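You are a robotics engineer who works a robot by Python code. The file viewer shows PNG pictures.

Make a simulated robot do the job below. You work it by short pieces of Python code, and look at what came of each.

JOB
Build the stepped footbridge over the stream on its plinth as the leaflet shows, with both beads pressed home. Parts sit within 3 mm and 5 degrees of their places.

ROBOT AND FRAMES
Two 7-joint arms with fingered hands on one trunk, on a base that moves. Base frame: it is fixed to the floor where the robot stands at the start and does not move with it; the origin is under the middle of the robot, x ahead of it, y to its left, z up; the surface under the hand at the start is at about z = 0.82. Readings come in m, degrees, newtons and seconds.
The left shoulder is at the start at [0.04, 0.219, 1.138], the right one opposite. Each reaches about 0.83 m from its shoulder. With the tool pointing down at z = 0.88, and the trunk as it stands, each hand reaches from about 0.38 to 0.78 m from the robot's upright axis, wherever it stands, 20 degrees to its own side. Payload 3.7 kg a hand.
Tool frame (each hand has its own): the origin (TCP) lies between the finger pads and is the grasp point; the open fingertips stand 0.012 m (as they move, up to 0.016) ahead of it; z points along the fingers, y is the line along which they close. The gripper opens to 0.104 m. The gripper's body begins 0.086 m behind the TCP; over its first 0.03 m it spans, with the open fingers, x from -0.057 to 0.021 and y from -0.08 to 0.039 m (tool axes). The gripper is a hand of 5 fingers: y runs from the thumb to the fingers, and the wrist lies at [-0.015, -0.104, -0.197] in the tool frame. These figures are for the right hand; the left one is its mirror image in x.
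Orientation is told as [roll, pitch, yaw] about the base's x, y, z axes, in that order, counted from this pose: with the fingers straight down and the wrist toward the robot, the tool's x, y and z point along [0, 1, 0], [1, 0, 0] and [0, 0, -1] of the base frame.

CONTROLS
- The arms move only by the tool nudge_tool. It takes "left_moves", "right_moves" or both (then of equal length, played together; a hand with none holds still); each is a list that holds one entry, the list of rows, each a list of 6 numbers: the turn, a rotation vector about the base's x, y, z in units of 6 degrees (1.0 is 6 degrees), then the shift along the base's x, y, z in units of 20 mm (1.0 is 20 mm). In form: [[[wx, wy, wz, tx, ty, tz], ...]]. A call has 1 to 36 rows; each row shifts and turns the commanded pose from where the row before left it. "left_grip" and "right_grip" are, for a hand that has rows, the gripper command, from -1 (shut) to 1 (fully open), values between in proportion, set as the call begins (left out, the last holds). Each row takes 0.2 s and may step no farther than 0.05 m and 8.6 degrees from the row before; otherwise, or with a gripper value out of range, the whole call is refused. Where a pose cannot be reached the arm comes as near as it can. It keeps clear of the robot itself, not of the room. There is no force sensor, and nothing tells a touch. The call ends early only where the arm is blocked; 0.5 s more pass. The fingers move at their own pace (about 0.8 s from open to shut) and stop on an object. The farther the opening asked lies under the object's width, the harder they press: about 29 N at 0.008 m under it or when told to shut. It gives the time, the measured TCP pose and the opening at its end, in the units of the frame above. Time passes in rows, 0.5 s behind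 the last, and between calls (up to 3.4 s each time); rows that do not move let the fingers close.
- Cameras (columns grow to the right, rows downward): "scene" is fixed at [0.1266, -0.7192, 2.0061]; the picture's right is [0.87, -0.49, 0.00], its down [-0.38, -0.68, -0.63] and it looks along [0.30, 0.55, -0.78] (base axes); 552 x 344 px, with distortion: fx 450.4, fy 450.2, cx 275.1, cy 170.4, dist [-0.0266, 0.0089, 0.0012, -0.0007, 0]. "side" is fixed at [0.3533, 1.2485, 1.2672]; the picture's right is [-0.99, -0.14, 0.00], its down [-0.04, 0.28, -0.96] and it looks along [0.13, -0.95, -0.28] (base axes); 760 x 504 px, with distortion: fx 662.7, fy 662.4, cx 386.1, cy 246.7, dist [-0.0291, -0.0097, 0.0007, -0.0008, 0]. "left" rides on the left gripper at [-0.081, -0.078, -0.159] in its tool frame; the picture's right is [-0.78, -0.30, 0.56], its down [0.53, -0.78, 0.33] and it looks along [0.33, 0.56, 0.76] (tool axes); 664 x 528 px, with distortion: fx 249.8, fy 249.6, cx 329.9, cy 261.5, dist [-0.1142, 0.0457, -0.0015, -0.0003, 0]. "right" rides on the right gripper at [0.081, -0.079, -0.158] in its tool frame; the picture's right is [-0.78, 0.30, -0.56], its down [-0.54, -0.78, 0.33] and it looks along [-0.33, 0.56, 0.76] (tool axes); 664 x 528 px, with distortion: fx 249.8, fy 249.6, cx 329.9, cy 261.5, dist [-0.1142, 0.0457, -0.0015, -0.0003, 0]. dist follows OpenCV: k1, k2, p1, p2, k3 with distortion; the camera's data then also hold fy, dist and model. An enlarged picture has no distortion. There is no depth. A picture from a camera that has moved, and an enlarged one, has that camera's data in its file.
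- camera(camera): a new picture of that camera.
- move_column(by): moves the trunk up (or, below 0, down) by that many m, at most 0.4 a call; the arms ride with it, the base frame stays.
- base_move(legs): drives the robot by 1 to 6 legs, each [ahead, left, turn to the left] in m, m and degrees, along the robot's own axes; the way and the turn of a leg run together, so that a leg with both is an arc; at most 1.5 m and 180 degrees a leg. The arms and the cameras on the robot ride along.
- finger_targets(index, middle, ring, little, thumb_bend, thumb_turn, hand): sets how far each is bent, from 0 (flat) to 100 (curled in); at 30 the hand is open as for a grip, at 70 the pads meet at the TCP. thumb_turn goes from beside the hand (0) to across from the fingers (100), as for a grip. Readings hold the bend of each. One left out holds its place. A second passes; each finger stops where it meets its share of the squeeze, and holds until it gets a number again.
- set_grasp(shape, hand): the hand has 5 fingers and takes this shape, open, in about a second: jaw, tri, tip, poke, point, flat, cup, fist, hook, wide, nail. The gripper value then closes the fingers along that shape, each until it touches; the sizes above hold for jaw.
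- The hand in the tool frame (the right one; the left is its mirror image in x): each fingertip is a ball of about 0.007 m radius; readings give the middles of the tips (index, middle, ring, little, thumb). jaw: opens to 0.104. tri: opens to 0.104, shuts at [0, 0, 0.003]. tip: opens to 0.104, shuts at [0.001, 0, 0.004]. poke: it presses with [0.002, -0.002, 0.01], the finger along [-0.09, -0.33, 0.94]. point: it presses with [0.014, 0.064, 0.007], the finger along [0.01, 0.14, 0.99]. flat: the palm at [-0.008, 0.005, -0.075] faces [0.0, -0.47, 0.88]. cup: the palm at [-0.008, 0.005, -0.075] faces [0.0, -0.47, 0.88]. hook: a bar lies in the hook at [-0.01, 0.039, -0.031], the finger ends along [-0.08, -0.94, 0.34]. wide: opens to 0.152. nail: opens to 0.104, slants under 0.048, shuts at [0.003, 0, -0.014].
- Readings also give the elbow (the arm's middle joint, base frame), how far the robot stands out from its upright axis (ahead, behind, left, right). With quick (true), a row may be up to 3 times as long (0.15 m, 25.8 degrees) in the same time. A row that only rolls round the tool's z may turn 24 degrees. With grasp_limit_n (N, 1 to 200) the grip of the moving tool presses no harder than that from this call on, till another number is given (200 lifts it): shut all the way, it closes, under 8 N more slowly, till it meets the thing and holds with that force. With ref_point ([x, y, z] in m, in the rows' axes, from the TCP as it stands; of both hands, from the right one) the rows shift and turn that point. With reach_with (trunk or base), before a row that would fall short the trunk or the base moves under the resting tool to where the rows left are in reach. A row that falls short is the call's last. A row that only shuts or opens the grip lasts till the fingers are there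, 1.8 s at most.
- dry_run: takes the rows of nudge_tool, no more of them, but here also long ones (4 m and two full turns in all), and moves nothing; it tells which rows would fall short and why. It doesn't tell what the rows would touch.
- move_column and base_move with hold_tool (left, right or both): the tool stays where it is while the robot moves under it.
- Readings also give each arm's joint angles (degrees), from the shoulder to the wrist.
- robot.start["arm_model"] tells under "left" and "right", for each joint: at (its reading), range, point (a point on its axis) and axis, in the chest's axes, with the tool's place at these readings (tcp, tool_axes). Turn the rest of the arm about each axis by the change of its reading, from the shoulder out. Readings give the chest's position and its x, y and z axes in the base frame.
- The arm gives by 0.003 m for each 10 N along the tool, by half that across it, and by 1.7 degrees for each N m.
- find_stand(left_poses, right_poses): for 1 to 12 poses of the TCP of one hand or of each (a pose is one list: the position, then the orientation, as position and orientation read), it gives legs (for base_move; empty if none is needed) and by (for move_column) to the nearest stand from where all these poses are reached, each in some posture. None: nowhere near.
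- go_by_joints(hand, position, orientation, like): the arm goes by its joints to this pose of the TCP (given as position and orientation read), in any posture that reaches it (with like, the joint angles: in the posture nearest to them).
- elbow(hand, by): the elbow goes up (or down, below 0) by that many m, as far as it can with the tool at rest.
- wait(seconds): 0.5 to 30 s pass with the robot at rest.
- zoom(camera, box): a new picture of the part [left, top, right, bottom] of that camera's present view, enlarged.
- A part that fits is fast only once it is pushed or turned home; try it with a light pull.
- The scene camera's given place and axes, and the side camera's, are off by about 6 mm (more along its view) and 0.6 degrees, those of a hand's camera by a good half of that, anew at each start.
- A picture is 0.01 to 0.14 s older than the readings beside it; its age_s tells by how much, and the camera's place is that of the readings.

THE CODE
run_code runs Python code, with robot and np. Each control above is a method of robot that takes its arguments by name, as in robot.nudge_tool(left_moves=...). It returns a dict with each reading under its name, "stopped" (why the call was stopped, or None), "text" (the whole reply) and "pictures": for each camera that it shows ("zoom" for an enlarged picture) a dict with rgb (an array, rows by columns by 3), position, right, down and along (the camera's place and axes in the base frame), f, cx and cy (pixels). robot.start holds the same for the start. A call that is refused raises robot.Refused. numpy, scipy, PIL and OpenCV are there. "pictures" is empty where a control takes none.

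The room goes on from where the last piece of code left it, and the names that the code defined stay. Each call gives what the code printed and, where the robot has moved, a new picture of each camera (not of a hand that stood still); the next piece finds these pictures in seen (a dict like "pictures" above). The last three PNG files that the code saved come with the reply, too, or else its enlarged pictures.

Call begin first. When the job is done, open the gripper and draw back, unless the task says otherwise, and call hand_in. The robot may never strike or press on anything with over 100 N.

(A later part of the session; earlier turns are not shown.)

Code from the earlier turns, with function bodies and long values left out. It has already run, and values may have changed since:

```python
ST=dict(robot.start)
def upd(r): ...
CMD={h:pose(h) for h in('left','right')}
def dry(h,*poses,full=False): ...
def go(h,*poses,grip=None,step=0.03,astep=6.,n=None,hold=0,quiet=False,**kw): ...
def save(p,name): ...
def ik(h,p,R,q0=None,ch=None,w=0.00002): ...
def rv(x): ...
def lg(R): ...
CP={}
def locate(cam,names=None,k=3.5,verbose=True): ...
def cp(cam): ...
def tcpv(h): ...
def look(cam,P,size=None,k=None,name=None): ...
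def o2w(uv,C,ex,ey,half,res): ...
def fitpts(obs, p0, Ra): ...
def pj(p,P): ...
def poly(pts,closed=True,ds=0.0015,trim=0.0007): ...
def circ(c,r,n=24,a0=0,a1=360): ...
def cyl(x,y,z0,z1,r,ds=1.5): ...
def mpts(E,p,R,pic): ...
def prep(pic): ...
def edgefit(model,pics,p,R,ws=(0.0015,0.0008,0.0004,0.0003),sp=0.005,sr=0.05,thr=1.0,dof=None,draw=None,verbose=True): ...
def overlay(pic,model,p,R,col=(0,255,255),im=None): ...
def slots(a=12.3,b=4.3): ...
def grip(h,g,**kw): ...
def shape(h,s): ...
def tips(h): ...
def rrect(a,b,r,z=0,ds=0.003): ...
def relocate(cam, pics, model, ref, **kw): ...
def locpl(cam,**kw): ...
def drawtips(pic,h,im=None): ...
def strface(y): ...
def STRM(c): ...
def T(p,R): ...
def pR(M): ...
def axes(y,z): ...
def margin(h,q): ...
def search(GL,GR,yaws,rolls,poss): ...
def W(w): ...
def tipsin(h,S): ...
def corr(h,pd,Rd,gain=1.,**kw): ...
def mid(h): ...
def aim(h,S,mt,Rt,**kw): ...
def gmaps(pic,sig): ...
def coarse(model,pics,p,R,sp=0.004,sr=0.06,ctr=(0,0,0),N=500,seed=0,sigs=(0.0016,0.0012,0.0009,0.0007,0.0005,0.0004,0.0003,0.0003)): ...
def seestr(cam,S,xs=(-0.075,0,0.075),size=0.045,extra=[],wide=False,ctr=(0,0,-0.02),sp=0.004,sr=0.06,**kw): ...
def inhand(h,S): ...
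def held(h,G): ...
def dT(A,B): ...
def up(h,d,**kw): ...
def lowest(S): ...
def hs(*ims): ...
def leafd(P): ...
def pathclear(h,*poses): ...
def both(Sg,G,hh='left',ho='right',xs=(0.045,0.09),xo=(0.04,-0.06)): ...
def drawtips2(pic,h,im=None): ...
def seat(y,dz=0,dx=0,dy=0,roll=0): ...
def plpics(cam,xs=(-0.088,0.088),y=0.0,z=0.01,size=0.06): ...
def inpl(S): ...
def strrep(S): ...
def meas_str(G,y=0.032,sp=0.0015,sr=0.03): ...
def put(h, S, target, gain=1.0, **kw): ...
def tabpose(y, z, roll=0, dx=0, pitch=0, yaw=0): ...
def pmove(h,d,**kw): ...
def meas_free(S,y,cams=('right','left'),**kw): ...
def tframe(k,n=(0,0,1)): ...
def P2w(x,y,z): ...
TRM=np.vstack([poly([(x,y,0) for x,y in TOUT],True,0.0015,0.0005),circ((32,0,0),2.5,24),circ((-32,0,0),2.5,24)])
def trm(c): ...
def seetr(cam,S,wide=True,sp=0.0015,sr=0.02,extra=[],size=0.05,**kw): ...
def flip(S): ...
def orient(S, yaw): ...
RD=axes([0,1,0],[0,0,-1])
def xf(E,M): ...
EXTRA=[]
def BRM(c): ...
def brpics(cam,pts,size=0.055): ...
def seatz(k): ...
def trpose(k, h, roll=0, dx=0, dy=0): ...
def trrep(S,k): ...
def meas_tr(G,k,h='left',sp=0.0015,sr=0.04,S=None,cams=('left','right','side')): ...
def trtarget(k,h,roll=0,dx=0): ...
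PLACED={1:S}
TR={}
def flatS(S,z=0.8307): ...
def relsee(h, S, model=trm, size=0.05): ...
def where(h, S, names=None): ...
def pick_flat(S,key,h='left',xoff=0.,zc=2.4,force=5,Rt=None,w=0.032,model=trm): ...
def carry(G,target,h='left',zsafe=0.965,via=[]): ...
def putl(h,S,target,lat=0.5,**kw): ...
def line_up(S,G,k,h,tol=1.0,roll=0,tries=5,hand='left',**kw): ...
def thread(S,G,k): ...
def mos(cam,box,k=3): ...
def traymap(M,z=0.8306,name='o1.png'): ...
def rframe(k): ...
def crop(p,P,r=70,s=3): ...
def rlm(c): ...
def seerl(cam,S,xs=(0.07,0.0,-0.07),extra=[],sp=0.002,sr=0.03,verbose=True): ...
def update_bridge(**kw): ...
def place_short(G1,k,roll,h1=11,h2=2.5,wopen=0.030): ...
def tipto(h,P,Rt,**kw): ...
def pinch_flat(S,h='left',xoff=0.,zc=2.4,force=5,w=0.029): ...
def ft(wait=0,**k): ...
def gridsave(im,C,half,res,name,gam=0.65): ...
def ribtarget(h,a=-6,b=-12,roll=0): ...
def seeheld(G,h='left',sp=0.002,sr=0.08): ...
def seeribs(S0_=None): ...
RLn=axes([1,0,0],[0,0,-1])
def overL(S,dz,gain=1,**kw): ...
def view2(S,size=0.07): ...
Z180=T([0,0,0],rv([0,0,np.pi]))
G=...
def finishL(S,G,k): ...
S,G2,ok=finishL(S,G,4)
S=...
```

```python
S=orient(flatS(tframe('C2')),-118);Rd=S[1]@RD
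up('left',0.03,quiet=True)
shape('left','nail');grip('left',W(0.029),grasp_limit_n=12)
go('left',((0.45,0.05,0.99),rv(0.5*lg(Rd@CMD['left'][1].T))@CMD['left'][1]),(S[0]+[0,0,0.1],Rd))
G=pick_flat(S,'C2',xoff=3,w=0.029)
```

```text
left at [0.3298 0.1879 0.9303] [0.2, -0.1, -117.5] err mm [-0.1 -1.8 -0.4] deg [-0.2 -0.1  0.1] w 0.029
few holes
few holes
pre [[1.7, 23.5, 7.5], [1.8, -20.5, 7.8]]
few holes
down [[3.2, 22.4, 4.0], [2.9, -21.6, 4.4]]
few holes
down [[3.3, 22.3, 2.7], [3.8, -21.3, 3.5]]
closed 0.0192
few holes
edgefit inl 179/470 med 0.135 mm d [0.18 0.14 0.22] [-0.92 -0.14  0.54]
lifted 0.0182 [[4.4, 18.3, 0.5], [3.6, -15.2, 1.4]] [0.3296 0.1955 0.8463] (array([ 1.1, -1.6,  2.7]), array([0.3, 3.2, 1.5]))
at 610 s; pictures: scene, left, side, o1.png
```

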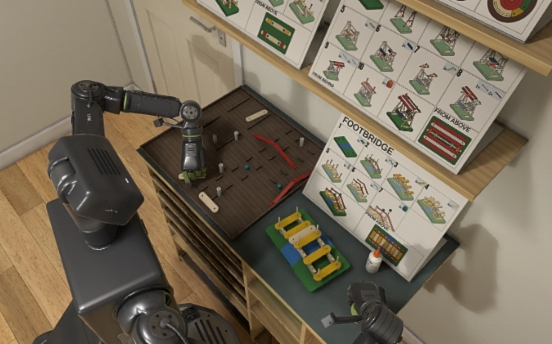

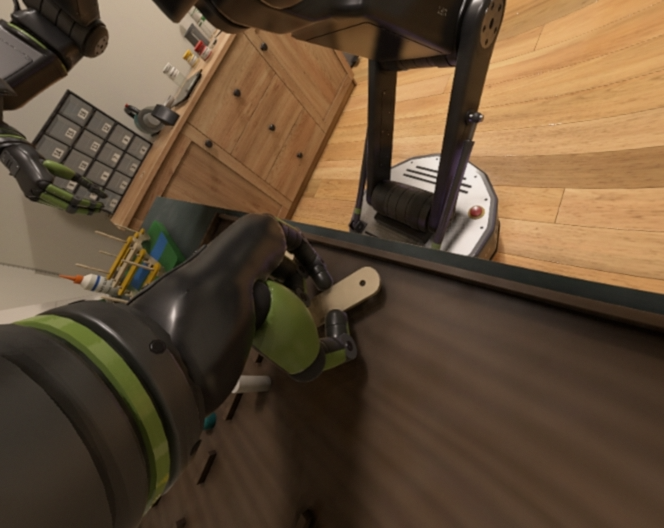

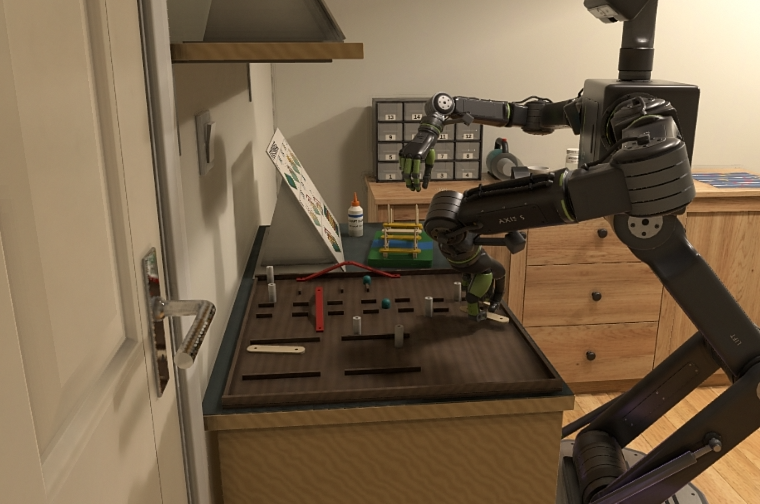

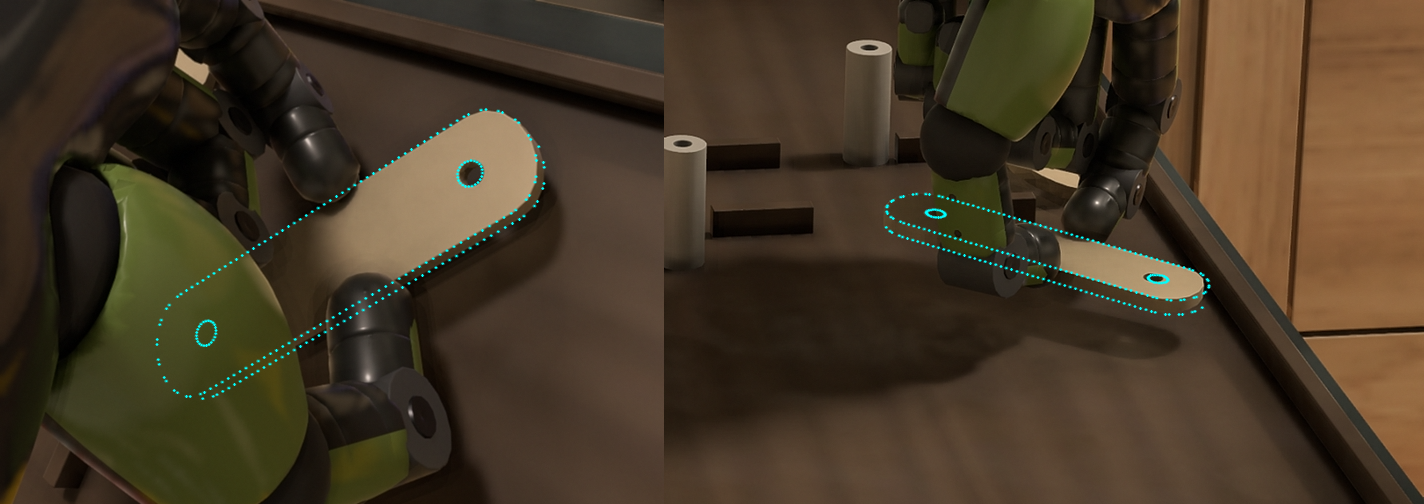

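```python
def to_ribs(G,via=[]):
    up('left',0.06,step=0.015,quiet=True)
    tg=pR(ribtarget(70)@np.linalg.inv(G));r=dry('left',*via,tg,pR(ribtarget(0)@np.linalg.inv(G)))
    if 'every row' not in r['text']: raise RuntimeError
    go('left',*via,tg,step=0.02,astep=4)
    S,G=seeheld(G,sp=0.003,sr=0.12)
    put('left',S,ribtarget(35,roll=5),step=0.01,astep=2,quiet=True)
    S,G=seeheld(G)
    put('left',S,ribtarget(9,roll=5),step=0.008,astep=2)
    return seeheld(G)
S,G=to_ribs(G,via=[((0.44,0.15,0.92),[0,0,-60])])
```

```text
every row is in reach
left fingertips at the last pose, as now bent (base frame): [[0.487, 0.119, 0.838], [0.466, 0.13, 0.88], [0.461, 0.145, 0.886], [0.457, 0.157, 0.891], [0.455, 0.113, 0.839]]
left at [0.4713 0.1164 0.894 ] [-3.3, -0.1, 11.0] err mm [-0.7 -3.3 -0.6] deg [ 0.3 -0.2 -0.2] w 0.0182
edgefit inl 242/418 med 0.067 mm d [ 0.07 -0.04 -0.  ] [ 0.09  0.22 -0.05]
vs ribs (array([ 2.3, -0.3, 66.2]), array([ 3.3, 10.3, -3.6]))
edgefit inl 159/420 med 0.099 mm d [-0.05  0.09  0.09] [-0.19  0.33 -0.06]
vs ribs (array([-0.2,  0.9, 32.8]), array([1.9, 4.5, 4.9]))
left at [0.4721 0.118  0.8387] [-17.9, -4.6, 9.7] err mm [-0.1 -1.1 -1.7] deg [0.5 0.1 0.1] w 0.0181
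edgefit inl 183/420 med 0.092 mm d [-0.25  0.09  0.5 ] [-0.66 -0.1  -0.48]
vs ribs (array([-0.2,  0.7,  9.3]), array([ 6.7,  0. , -2.3]))
at 622 s; pictures: scene, left, side, o1.png
```

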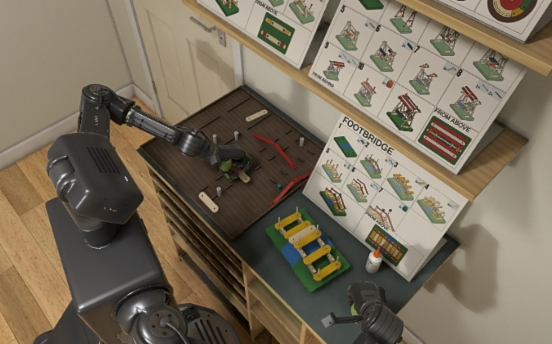

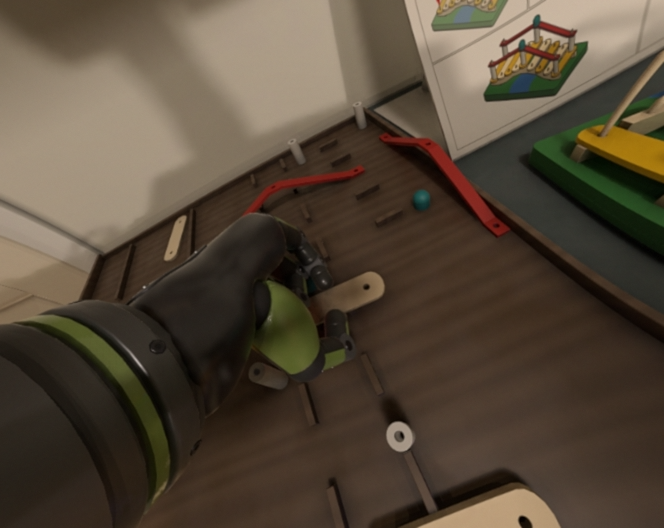

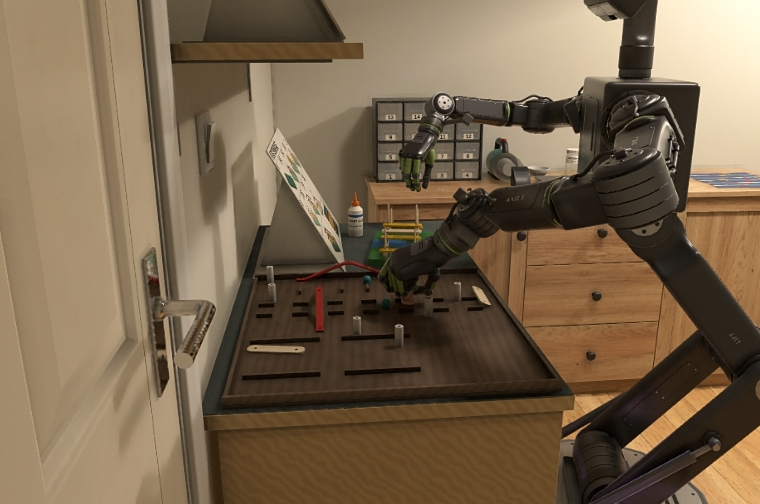

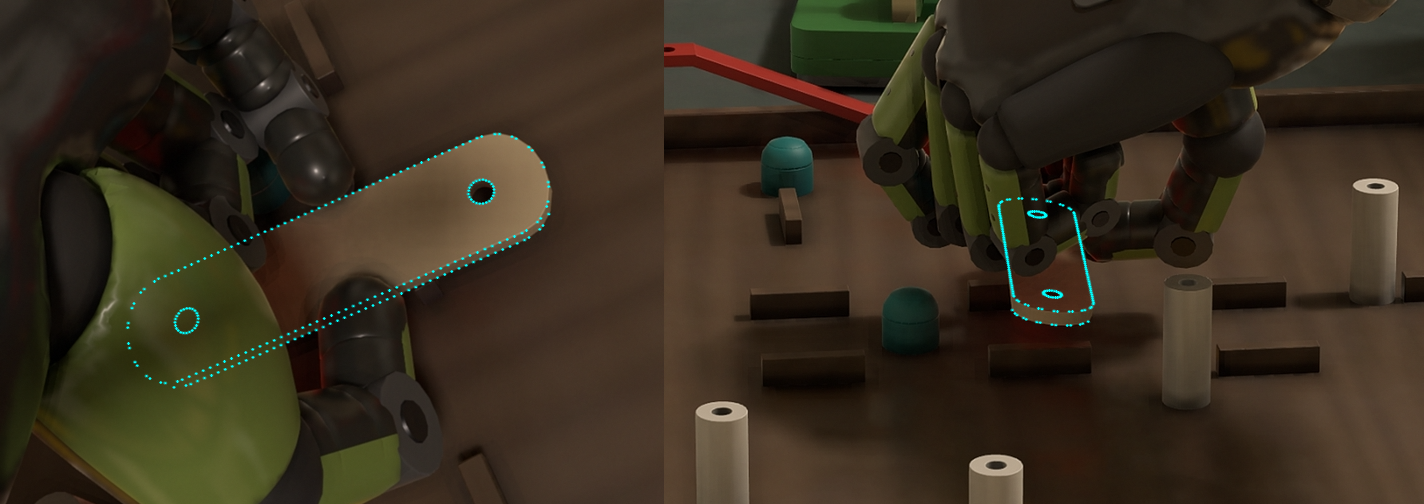

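```python
def lay(S):
    put('left',S,ribtarget(1.5,roll=4),step=0.003,astep=2,quiet=True)
    grip('left',W(0.030))
    up('left',0.06,step=0.012,quiet=True)
    return seeribs()
def approachL(S):
    w=[(S[0]+[0,0,0.10],CMD['left'][1]),(S[0]+[0,0,0.10],S[1]@RLn)];go('left',*w,quiet=True)
    shape('left','jaw');grip('left',1,grasp_limit_n=12)
    CP.pop('left',None);overL(S,40)
    where('left',S);overL(S,14,step=0.01)
    where('left',S);overL(S,5,step=0.005)
    where('left',S);overL(S,0,step=0.004)
    for i in range(3):
        where('left',S);tp=tipsin('left',S);print(tp[[0,1,4]].tolist())
        if abs(tp[[0,1,4],2].mean()+1.5)<1.0 and abs(tp[:2,1].mean())<1.5 and abs(tp[4,1])<1.5: break
        overL(S,0,gain=0.7)
    view2(S)
S=lay(S)
d=dT(ribtarget(0),T(*S))
if np.abs(d[0]).max()<4 and abs(d[0][2])<0.8: approachL(S)
```

```text
edgefit inl 300/420 med 0.055 mm d [-0.05  0.05  0.05] [ 0.07 -0.47  0.05]
vs ribs (array([-0.3, -1.2,  0.1]), array([ 0.5, -0. , -1.4]))
[[57.3, -7.2, -0.5], [60.0, 9.6, -2.2], [-58.8, 0.5, -1.0]]
at 634 s; pictures: scene, left, side, o1.png
```

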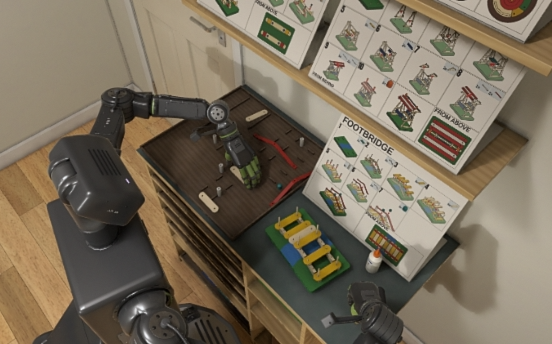

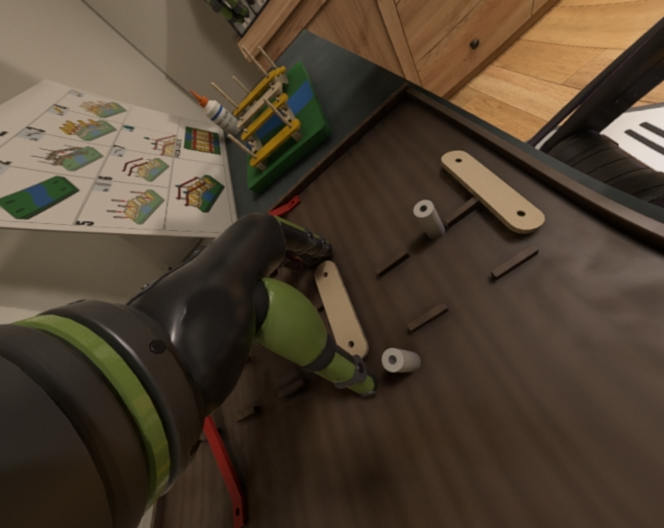

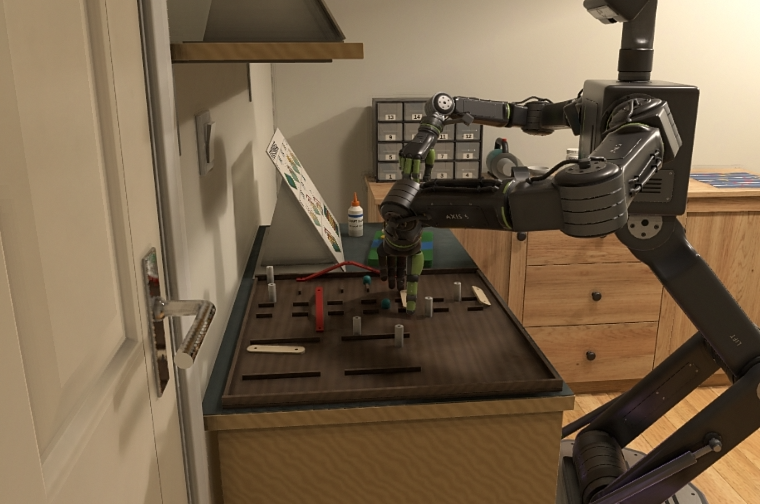

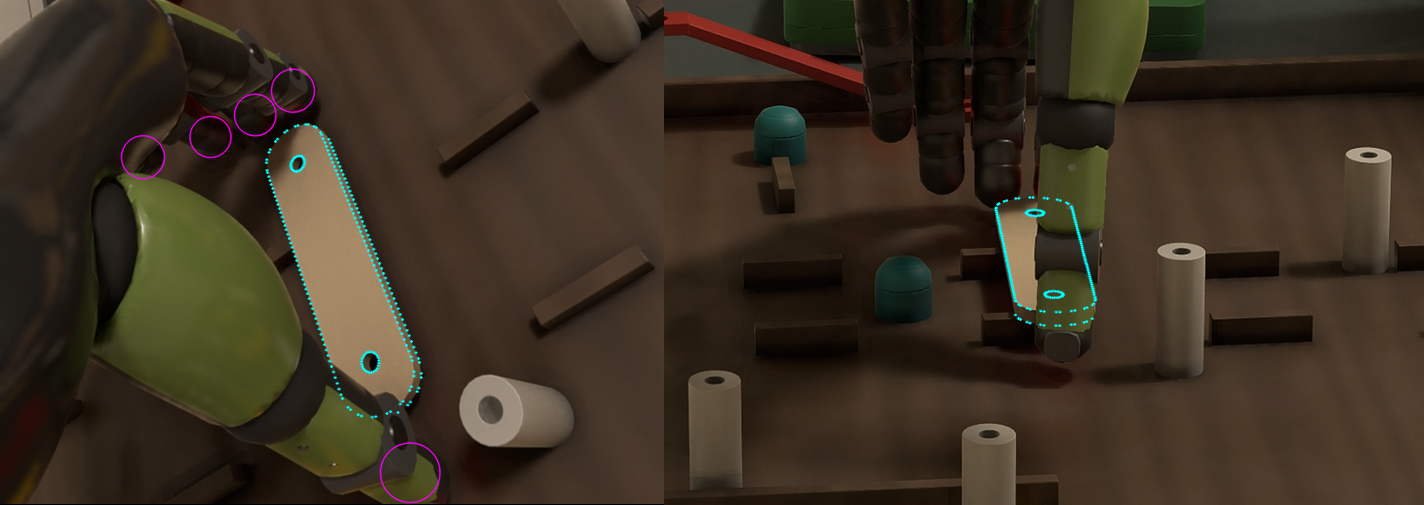

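```python
def closeL(S):
    G0=inhand('left',S)
    grip('left',W(0.080),grasp_limit_n=6);upd(robot.wait(seconds=1.5));print(ST['left_gripper_width'],ST['left_bend'])
    for i in range(4):
        ft(ring=22,little=22,wait=3)
        if tips('left')[2,1]>0.060 and tips('left')[3,1]>0.053: break
    S1,G=seeheld(G0);print(tipsin('left',S1).tolist())
    up('left',0.010,step=0.005,quiet=True);upd(robot.wait(seconds=2))
    S1,G1=seeheld(G);print(tipsin('left',S1).tolist(),dT(G,G1));return G1
G1=closeL(S)
```

```text
0.0859 [40.0, 35.0, 41.0, 43.0, 38.0, 98.0]
[40.0, 35.0, 33.0, 42.0, 38.0, 99.0] [[-6.0, 46.0, 4.5], [11.3, 53.5, 4.2], [27.5, 56.3, -1.7], [41.2, 46.1, -13.9], [-0.1, -48.3, 2.5]] 0.0782
[40.0, 35.0, 29.0, 38.0, 38.0, 98.0] [[-6.0, 46.0, 4.5], [11.3, 53.5, 4.2], [28.9, 61.9, -2.2], [42.0, 48.5, -14.9], [-0.1, -48.3, 2.5]] 0.0782
[40.0, 35.0, 25.0, 40.0, 38.0, 98.0] [[-6.0, 46.0, 4.5], [11.3, 53.5, 4.2], [29.1, 67.3, -4.1], [40.8, 48.8, -14.8], [-0.2, -48.2, 4.3]] 0.0782
[40.0, 35.0, 25.0, 33.0, 36.0, 98.0] [[-6.0, 46.0, 4.5], [10.5, 53.3, 2.5], [29.1, 67.3, -4.1], [43.3, 56.1, -19.6], [0.2, -46.8, 3.7]] 0.0782
edgefit inl 301/422 med 0.054 mm d [-0.11  0.07  0.19] [-0.27  1.14  0.08]
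vs ribs (array([3.2, 2.4, 0.9]), array([1.5, 0.1, 3.1]))
[[41.9, -14.8, -3.5], [50.8, 0.9, -1.8], [66.5, 18.2, 4.6], [56.5, 33.8, 19.6], [-49.8, 0.6, -4.2]]
edgefit inl 294/422 med 0.051 mm d [-0.12  0.09  0.2 ] [-0.36  1.12 -0.01]
vs ribs (array([ 3.5,  2.8, 11. ]), array([1.4, 0.1, 2.7]))
[[41.9, -14.8, -3.5], [50.8, 1.0, -1.7], [66.5, 18.2, 4.7], [56.6, 33.8, 19.7], [-49.8, 0.6, -4.2]] (array([-0., -0.,  0.]), array([-0.1,  0. ,  0. ]))
at 656 s; pictures: scene, left, side, o1.png
```

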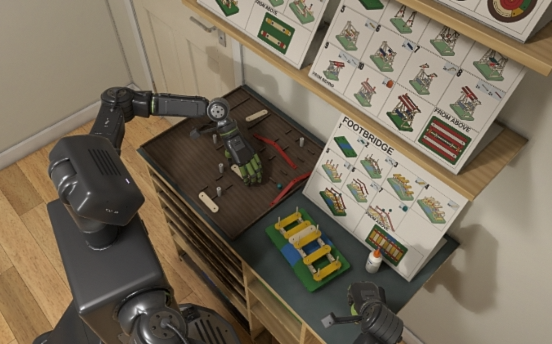

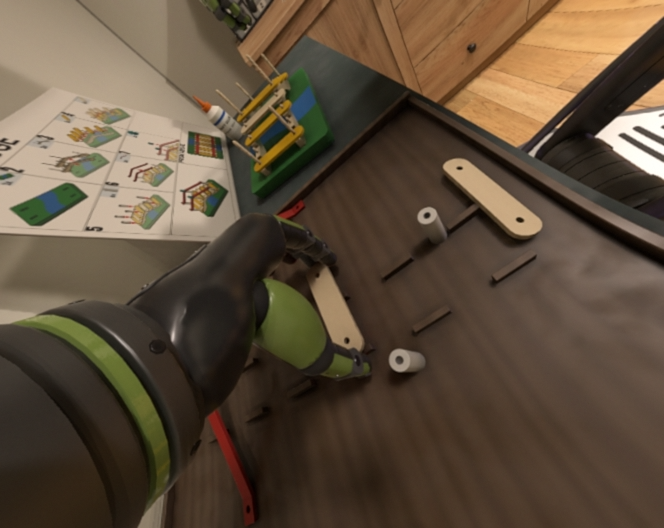

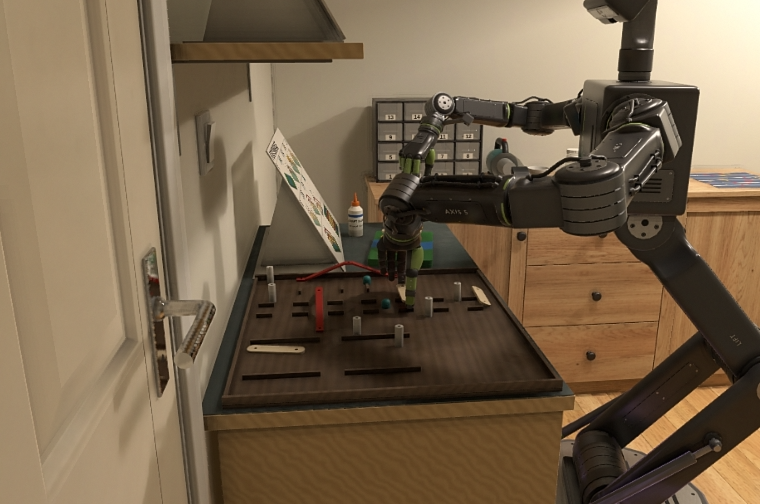

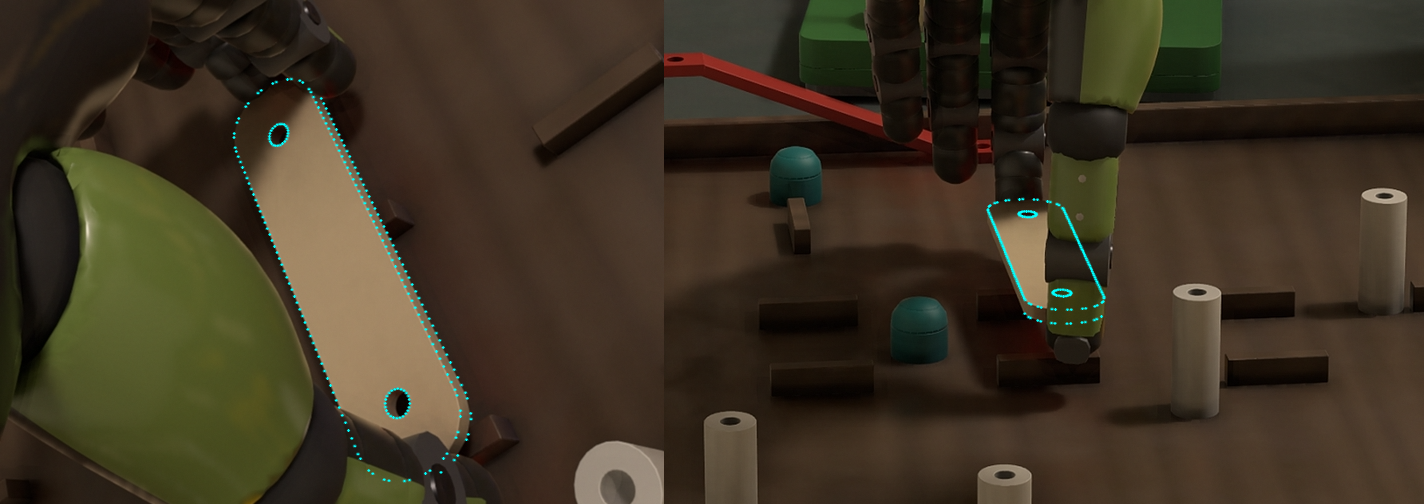

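```python
def overstep(G1,k):
    G=G1@Z180
    up('left',0.05,step=0.015,quiet=True)
    carry(G,trtarget(k,(101-seatz(k))),zsafe=0.98);update_bridge()
    S,G2,o,ps=meas_tr(G,k);print(dT(G,G2))
    putl('left',S,trtarget(k,28),lat=1,step=0.008,astep=2,quiet=True)
    S,G2,o,ps=meas_tr(G2,k);return S,G2
S,G=overstep(G1,6)
print(tipsin('left',pR(trtarget(6,0))).tolist())
```

```text
left clear shelf 0.123 leaflet 0.149 lowest z 0.886
left at [ 0.5173 -0.2425  0.946 ] [-1.2, -0.8, -1.9] err mm [ 0.8 -1.1 -1.7] deg [ 0.   0.1 -0.3] w 0.0782
plinth vs map (array([-0.5,  0.1, -0. ]), array([ 0., -0., -0.]))
tabs [-88.01 -31.34  -9.4 ] [ 87.99 -31.93  -9.4 ] rot [ 0.   -0.   -0.19]
tabs [-88.12  32.59  -9.4 ] [87.88 32.37 -9.4 ] rot [-0.    0.   -0.07]
edgefit inl 366/704 med 0.110 mm d [0.09 0.02 0.01] [-0.24 -0.07 -0.  ]
holes vs pegs N [ 0.76  1.92 65.02] F [ 0.91  1.75 64.7 ] tilt [ 0.8 -0.3 -0.1]
(array([0.3, 0. , 0.8]), array([ 0.8, -0.2,  0.2]))
edgefit inl 463/702 med 0.052 mm d [ 0.03 -0.02  0.04] [-0.11 -0.03 -0.04]
holes vs pegs N [-0.26 -0.77 27.49] F [-0.44 -0.94 27.62] tilt [-0.5  0.1  0.2]
[[-41.0, 14.6, 23.9], [-49.8, -1.1, 25.9], [-65.5, -18.3, 32.6], [-55.5, -33.7, 47.8], [50.8, -0.6, 23.3]]
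at 665 s; pictures: scene, left, side, o1.png
```

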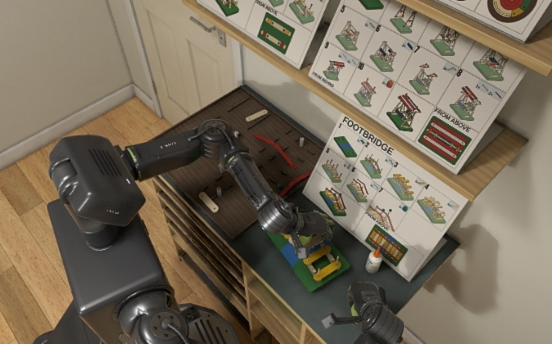

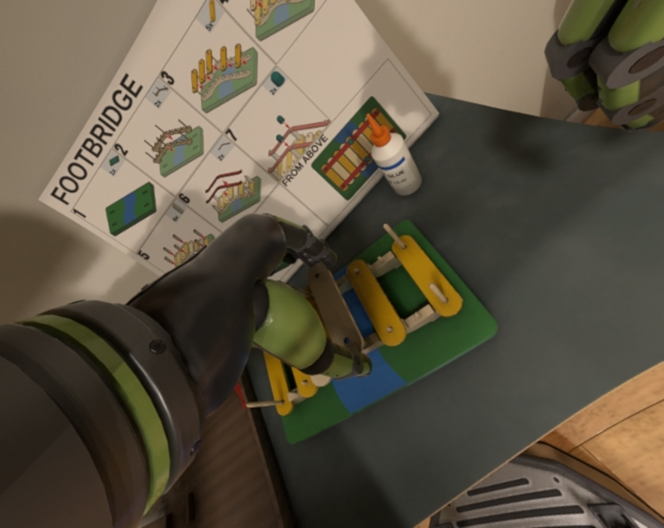

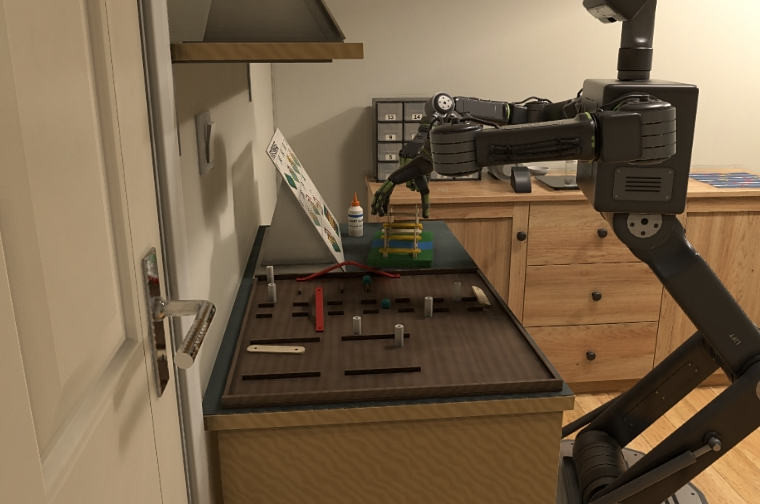

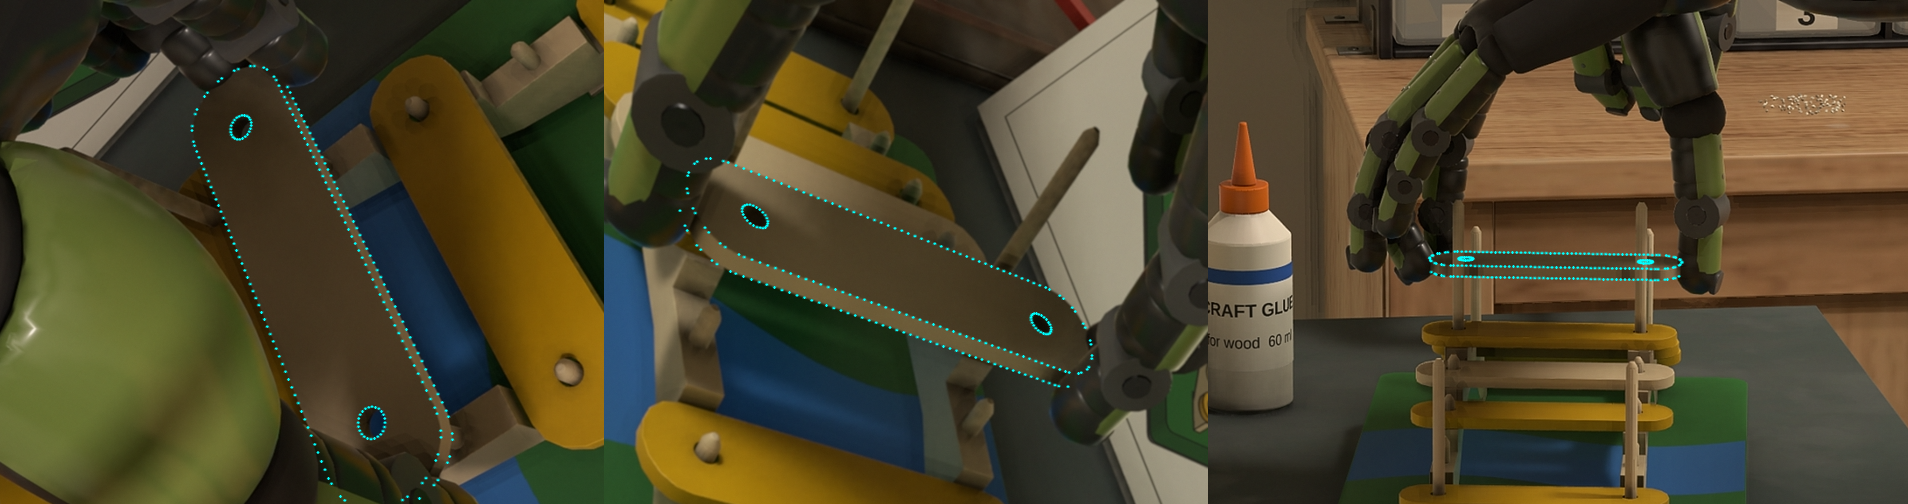

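```python
def finishL(S,G,k,h=3.5):
    putl('left',S,trtarget(k,h),step=0.003,astep=2,quiet=True)
    S,G2,o,ps=meas_tr(G,k,sp=0.001);print(dT(G,G2))
    if o[:,2].max()<5.6 and np.hypot(o[:,0],o[:,1]).max()<1.6:
        grip('left',1);upd(robot.wait(seconds=0.5));print(ST['left_shape'],ST['left_bend'])
        up('left',0.075,step=0.012,quiet=True)
        S,_,o,ps=meas_tr(None,k,S=pR(trtarget(k,0)),sp=0.0007,sr=0.02)
        return S,None,np.abs(o[:,2]).max()<0.9
    return S,G2,False
S,G,o,ok=line_up(S,G,6,14,tol=0.9)
if ok: S,G,o,ok=line_up(S,G,6,9.7,tol=0.9)
if ok: S,G2,ok=finishL(S,G,6)
print(ok)
```

```text
edgefit inl 472/702 med 0.071 mm d [ 0.   -0.01  0.02] [ 0.14 -0.06 -0.1 ]
holes vs pegs N [ 0.62 -1.65 13.51] F [ 0.98 -1.82 13.4 ] tilt [-0.8 -0.1 -0.3]
edgefit inl 444/702 med 0.081 mm d [0.05 0.01 0.03] [ 0.2  -0.04 -0.08]
holes vs pegs N [ 0.57 -1.15 14.01] F [ 0.41 -1.32 13.99] tilt [-0.1 -0.   0.2]
edgefit inl 428/702 med 0.086 mm d [ 0.02 -0.01  0.06] [ 0.11 -0.02 -0.04]
holes vs pegs N [-0.15 -0.26 13.85] F [-0.36 -0.43 14.26] tilt [0.4 0.4 0.2]
edgefit inl 415/704 med 0.062 mm d [ 0.1   0.04 -0.06] [-0.42 -0.21 -0.12]
holes vs pegs N [ 0.32 -0.91 10.16] F [ 0.43 -1.08  9.64] tilt [ 0.3 -0.5 -0.1]
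edgefit inl 407/704 med 0.085 mm d [ 0.13  0.08 -0.13] [-0.47 -0.39 -0.3 ]
holes vs pegs N [ 0.25 -0.28  9.78] F [-0.18 -0.45  9.39] tilt [ 0.2 -0.3  0.4]
edgefit inl 381/703 med 0.056 mm d [ 0.18  0.28 -0.37] [-0.67 -0.23 -0.06]
holes vs pegs N [-0.06  0.61  4.05] F [0.02 0.43 4.78] tilt [-1.4  0.7 -0. ]
(array([-0.2, -0.7, -0.4]), array([-1.7,  0.5, -0. ]))
jaw [33.0, 30.0, 30.0, 30.0, 34.0, 97.0]
edgefit inl 363/702 med 0.077 mm d [ 0.2   0.48 -0.64] [-0.6   0.12  0.21]
holes vs pegs N [-0.36  0.71 -0.04] F [-0.24  0.55 -0.16] tilt [-0.1 -0.1 -0.1]
True
at 681 s; pictures: scene, left, side, o1.png
```

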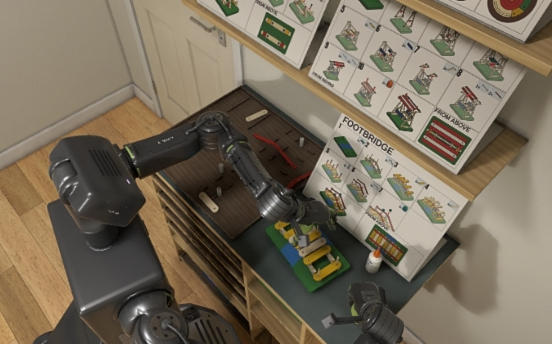

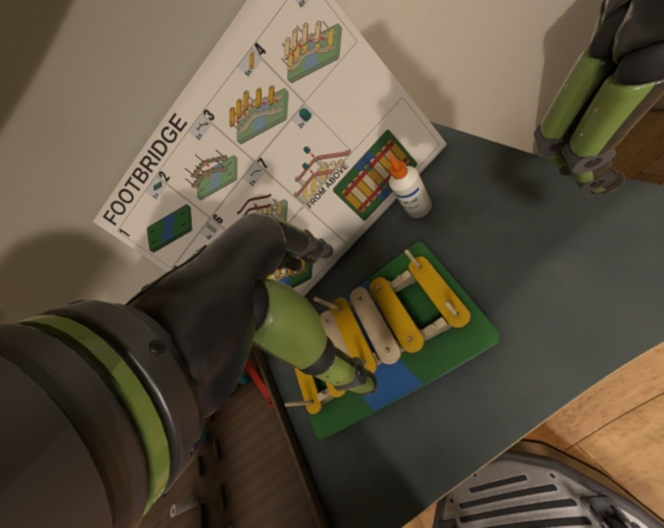

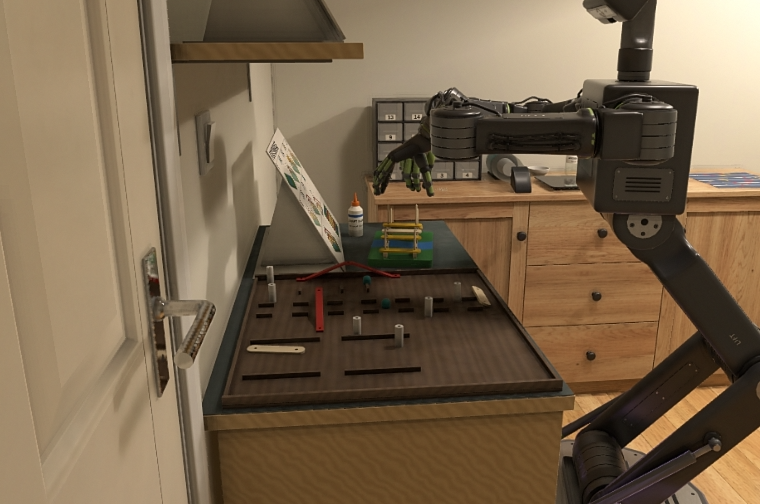

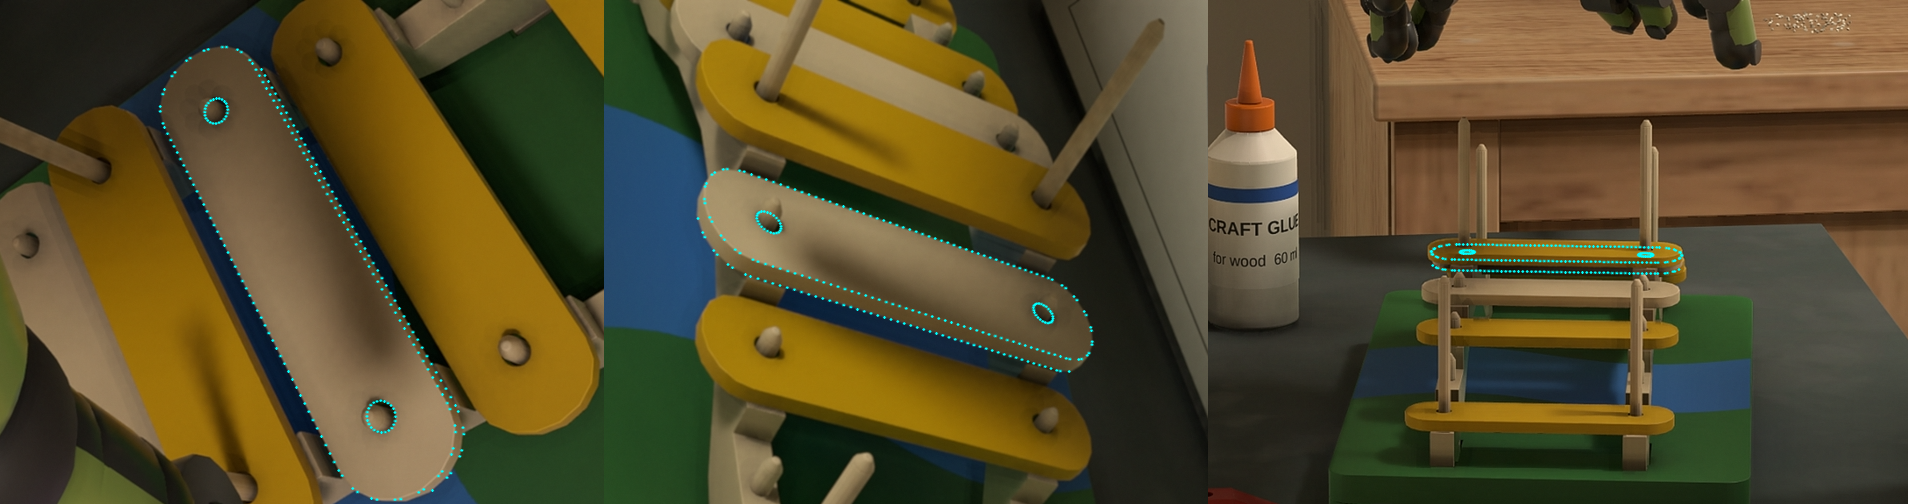

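```python
EXTRA.append((TRM,inpl(S)));PLACED[6]=S
up('left',0.02,quiet=True)
shape('left','tip');grip('left',1,grasp_limit_n=12)
S=TR['C1'];print(S)
w=[((0.45,-0.02,0.99),[0,0,-40]),((0.345,0.08,0.93),[0,0,-76])];dry('left',*w,((0.339,0.077,0.835),[0,0,-76]));go('left',*w)
print((tips('left')*1000).round(1).tolist())
locate('left')
S,ps=seetr('left',S,extra=[look('side',S[0],k=6.5)],sp=0.002,sr=0.05);print(S);save(hs(*[overlay(q,trm,*S)[:504] for q in ps]),'o1.png')
```

```text
(array([0.3391, 0.0772, 0.8359]), array([[-0.2431, -0.8288, -0.504 ],
       [ 0.97  , -0.2084, -0.1251],
       [-0.0013, -0.5193,  0.8546]]))
every row is in reach
left fingertips at the last pose, as now bent (base frame): [[0.351, 0.021, 0.83], [0.346, 0.081, 0.881], [0.361, 0.087, 0.889], [0.371, 0.092, 0.896], [0.324, 0.132, 0.832]]
left at [0.3445 0.0785 0.9287] [0.4, -0.1, -76.1] err mm [-0.5 -1.5 -1.3] deg [-0.  -0.4 -0.1] w 0.0955
[[-0.5, 54.7, 3.0], [8.6, -4.3, -47.1], [25.5, -6.9, -54.8], [35.5, -8.6, -61.7], [0.9, -58.5, 1.2]]
locate left 3 shift [ 0.75 -0.21 -0.17] maxres 0.02
edgefit inl 356/414 med 0.065 mm d [ 0.02 -0.05 -0.04] [-0.19  0.46  0.03]
(array([0.3354, 0.0759, 0.8348]), array([[-0.2108, -0.8915, -0.4011],
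       [ 0.9775, -0.1927, -0.0855],
       [-0.0011, -0.4101,  0.912 ]]))
at 690 s; pictures: scene, left, side, o1.png
```

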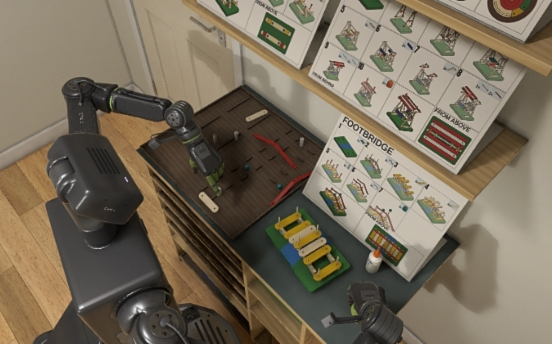

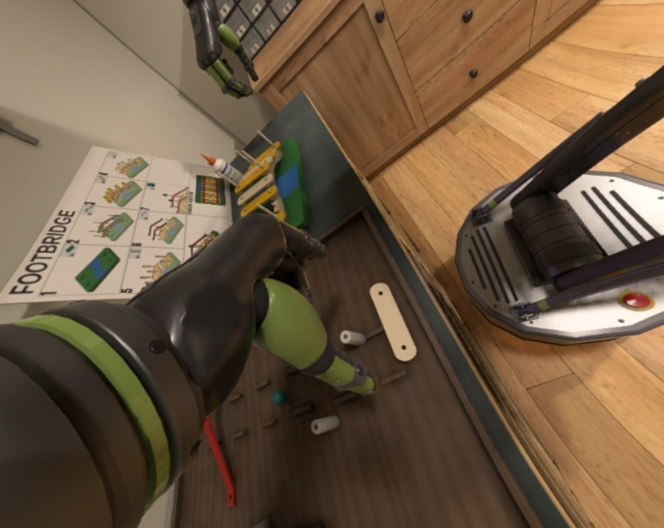

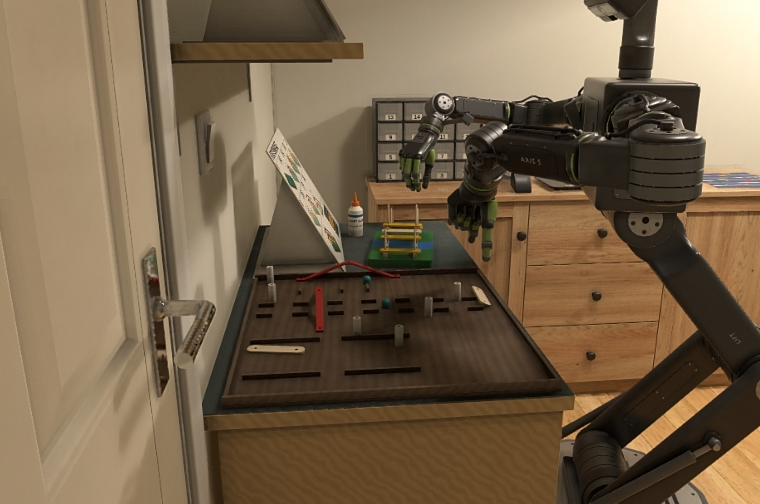

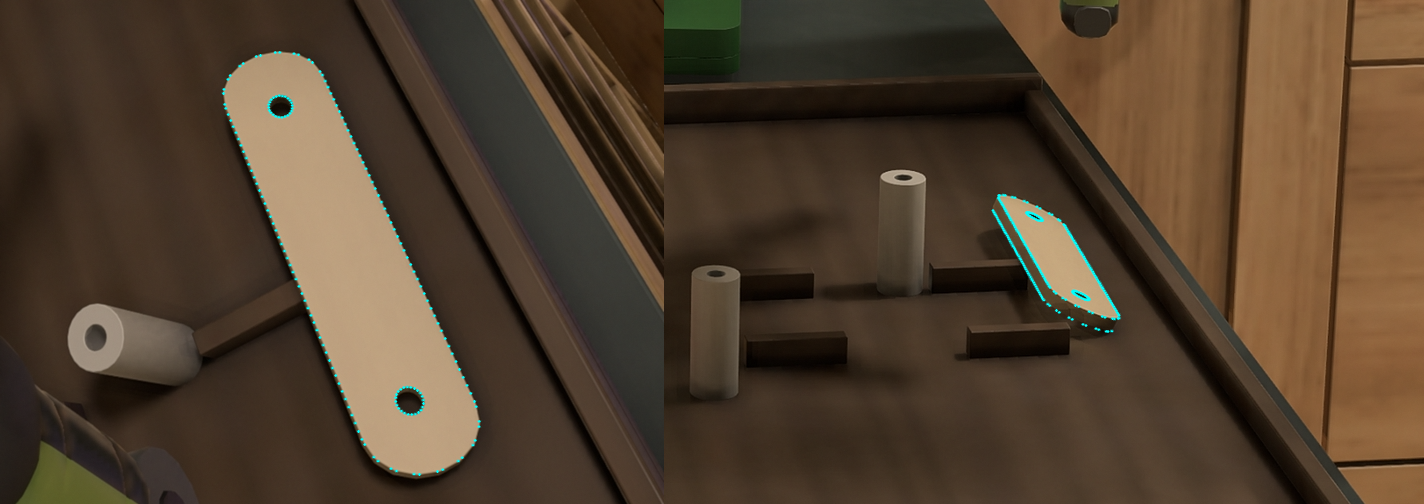

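```python
SC=flip(S) if S[1][1,0]>0 else S     # x toward -y
xh=SC[1][:,0]*[1,1,0];xh/=np.linalg.norm(xh);Rh=np.c_[xh,np.cross([0,0,1],xh),[0,0,1]]
Cm=SC[0]-0.002*SC[1][:,2]
SH=(np.r_[Cm[:2],0.8266],Rh)   # level frame on the floor under the tread's middle
print(SH)
RT=RLn@rv([np.radians(0.0),0,0])
def rel1():
    Sx=where('left',SC);D=T(*Sx)@np.linalg.inv(T(*SC));return pR(D@T(*SH))
CP.pop('left',None);aim('left',SH,[0,-1.2,45],RT,quiet=True)
X=rel1();aim('left',X,[0,-1.2,22],RT,step=0.01,quiet=True)
X=rel1();print(tipsin('left',X)[[0,4]].tolist());aim('left',X,[0,-1.2,13],RT,step=0.005,quiet=True)
X=rel1();print(tipsin('left',X)[[0,4]].tolist());view2(SC)
```

```text
(array([0.3362, 0.076 , 0.8266]), array([[ 0.2108,  0.9775,  0.    ],
       [-0.9775,  0.2108,  0.    ],
       [ 0.    , -0.    ,  1.    ]]))
few holes
few holes
[[59.1, -2.9, 20.9], [-56.4, -1.9, 21.8]]
few holes
[[57.9, -2.6, 12.7], [-57.6, -1.3, 13.5]]
at 699 s; pictures: scene, left, side, o1.png
```

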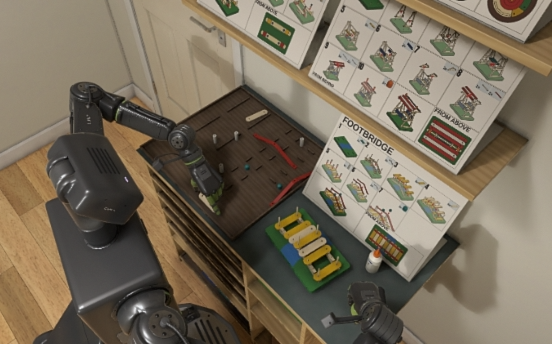

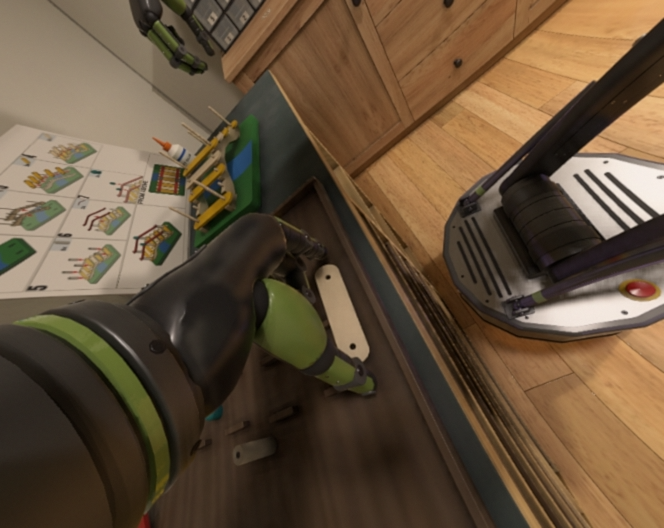

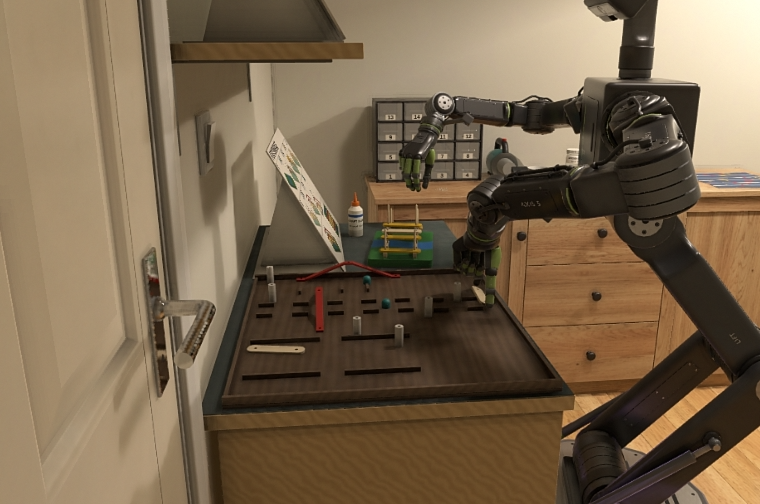

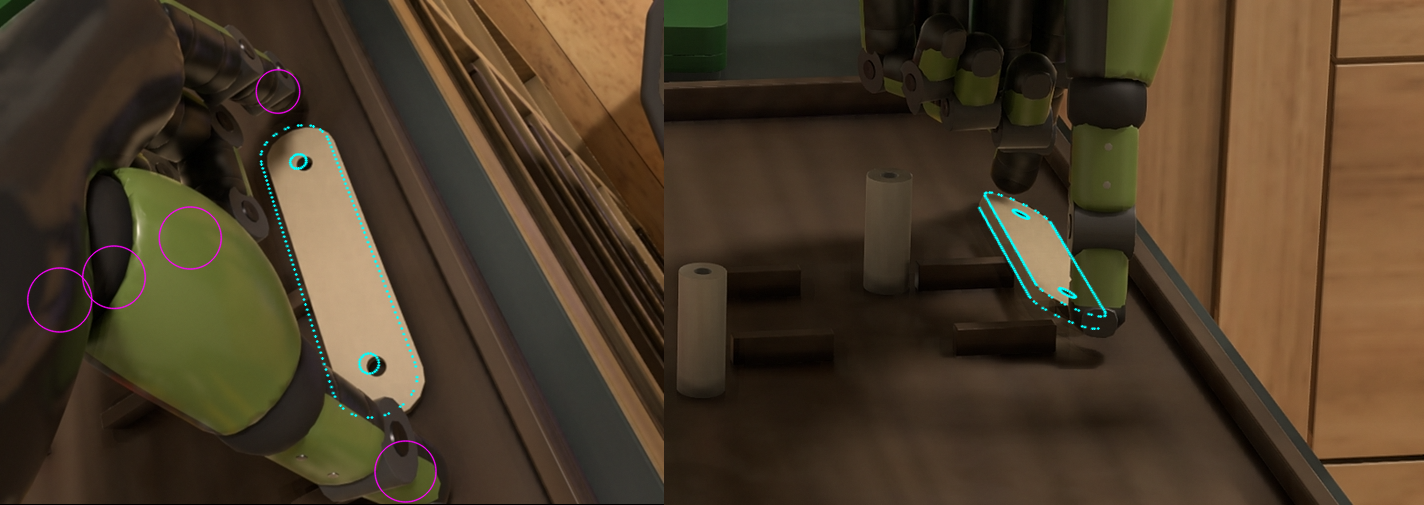

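```python
aim('left',X,[0,0.3,7.9],RT,step=0.003,quiet=True)
X=rel1();tp=tipsin('left',X)[[0,4]];print(tp.tolist())
if abs(tp[:,1].mean()-0.3)>0.9 or tp[:,2].mean()>8.7:
    aim('left',X,[0,0.3,7.9],RT,gain=0.7,quiet=True);X=rel1();print(tipsin('left',X)[[0,4]].tolist())
G0=inhand('left',where('left',SC))
grip('left',W(0.080),grasp_limit_n=6);upd(robot.wait(seconds=1.5));print(ST['left_gripper_width'],ST['left_bend'])
up('left',0.012,step=0.006,quiet=True);upd(robot.wait(seconds=1))
CP.pop('left',None);S1=held('left',G0);S1,ps=seetr('left',S1,extra=[look('side',S1[0],k=6.5)],sp=0.003,sr=0.15);G=inhand('left',S1)
print(tipsin('left',S1)[[0,4]].tolist(),dT(G0,G),S1);save(hs(*[overlay(q,trm,*S1)[:504] for q in ps]),'o1.png')
```

```text
few holes
[[58.6, 0.2, 7.8], [-56.9, 1.4, 8.6]]
few holes
0.0906 [35.0, 100.0, 100.0, 100.0, 37.0, 98.0]
edgefit inl 278/418 med 0.066 mm d [-0.04  0.06  0.07] [-0.25  0.82  0.  ]
[[51.0, 0.1, -2.0], [-50.0, 2.3, -1.5]] (array([ 1.7, -0.4, -1.1]), array([-3.1,  0.3,  0.6])) (array([0.3351, 0.076 , 0.8457]), array([[ 0.2219,  0.9094, -0.3517],
       [-0.9751,  0.2068, -0.0806],
       [-0.0006,  0.3608,  0.9326]]))
at 708 s; pictures: scene, left, side, o1.png
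```

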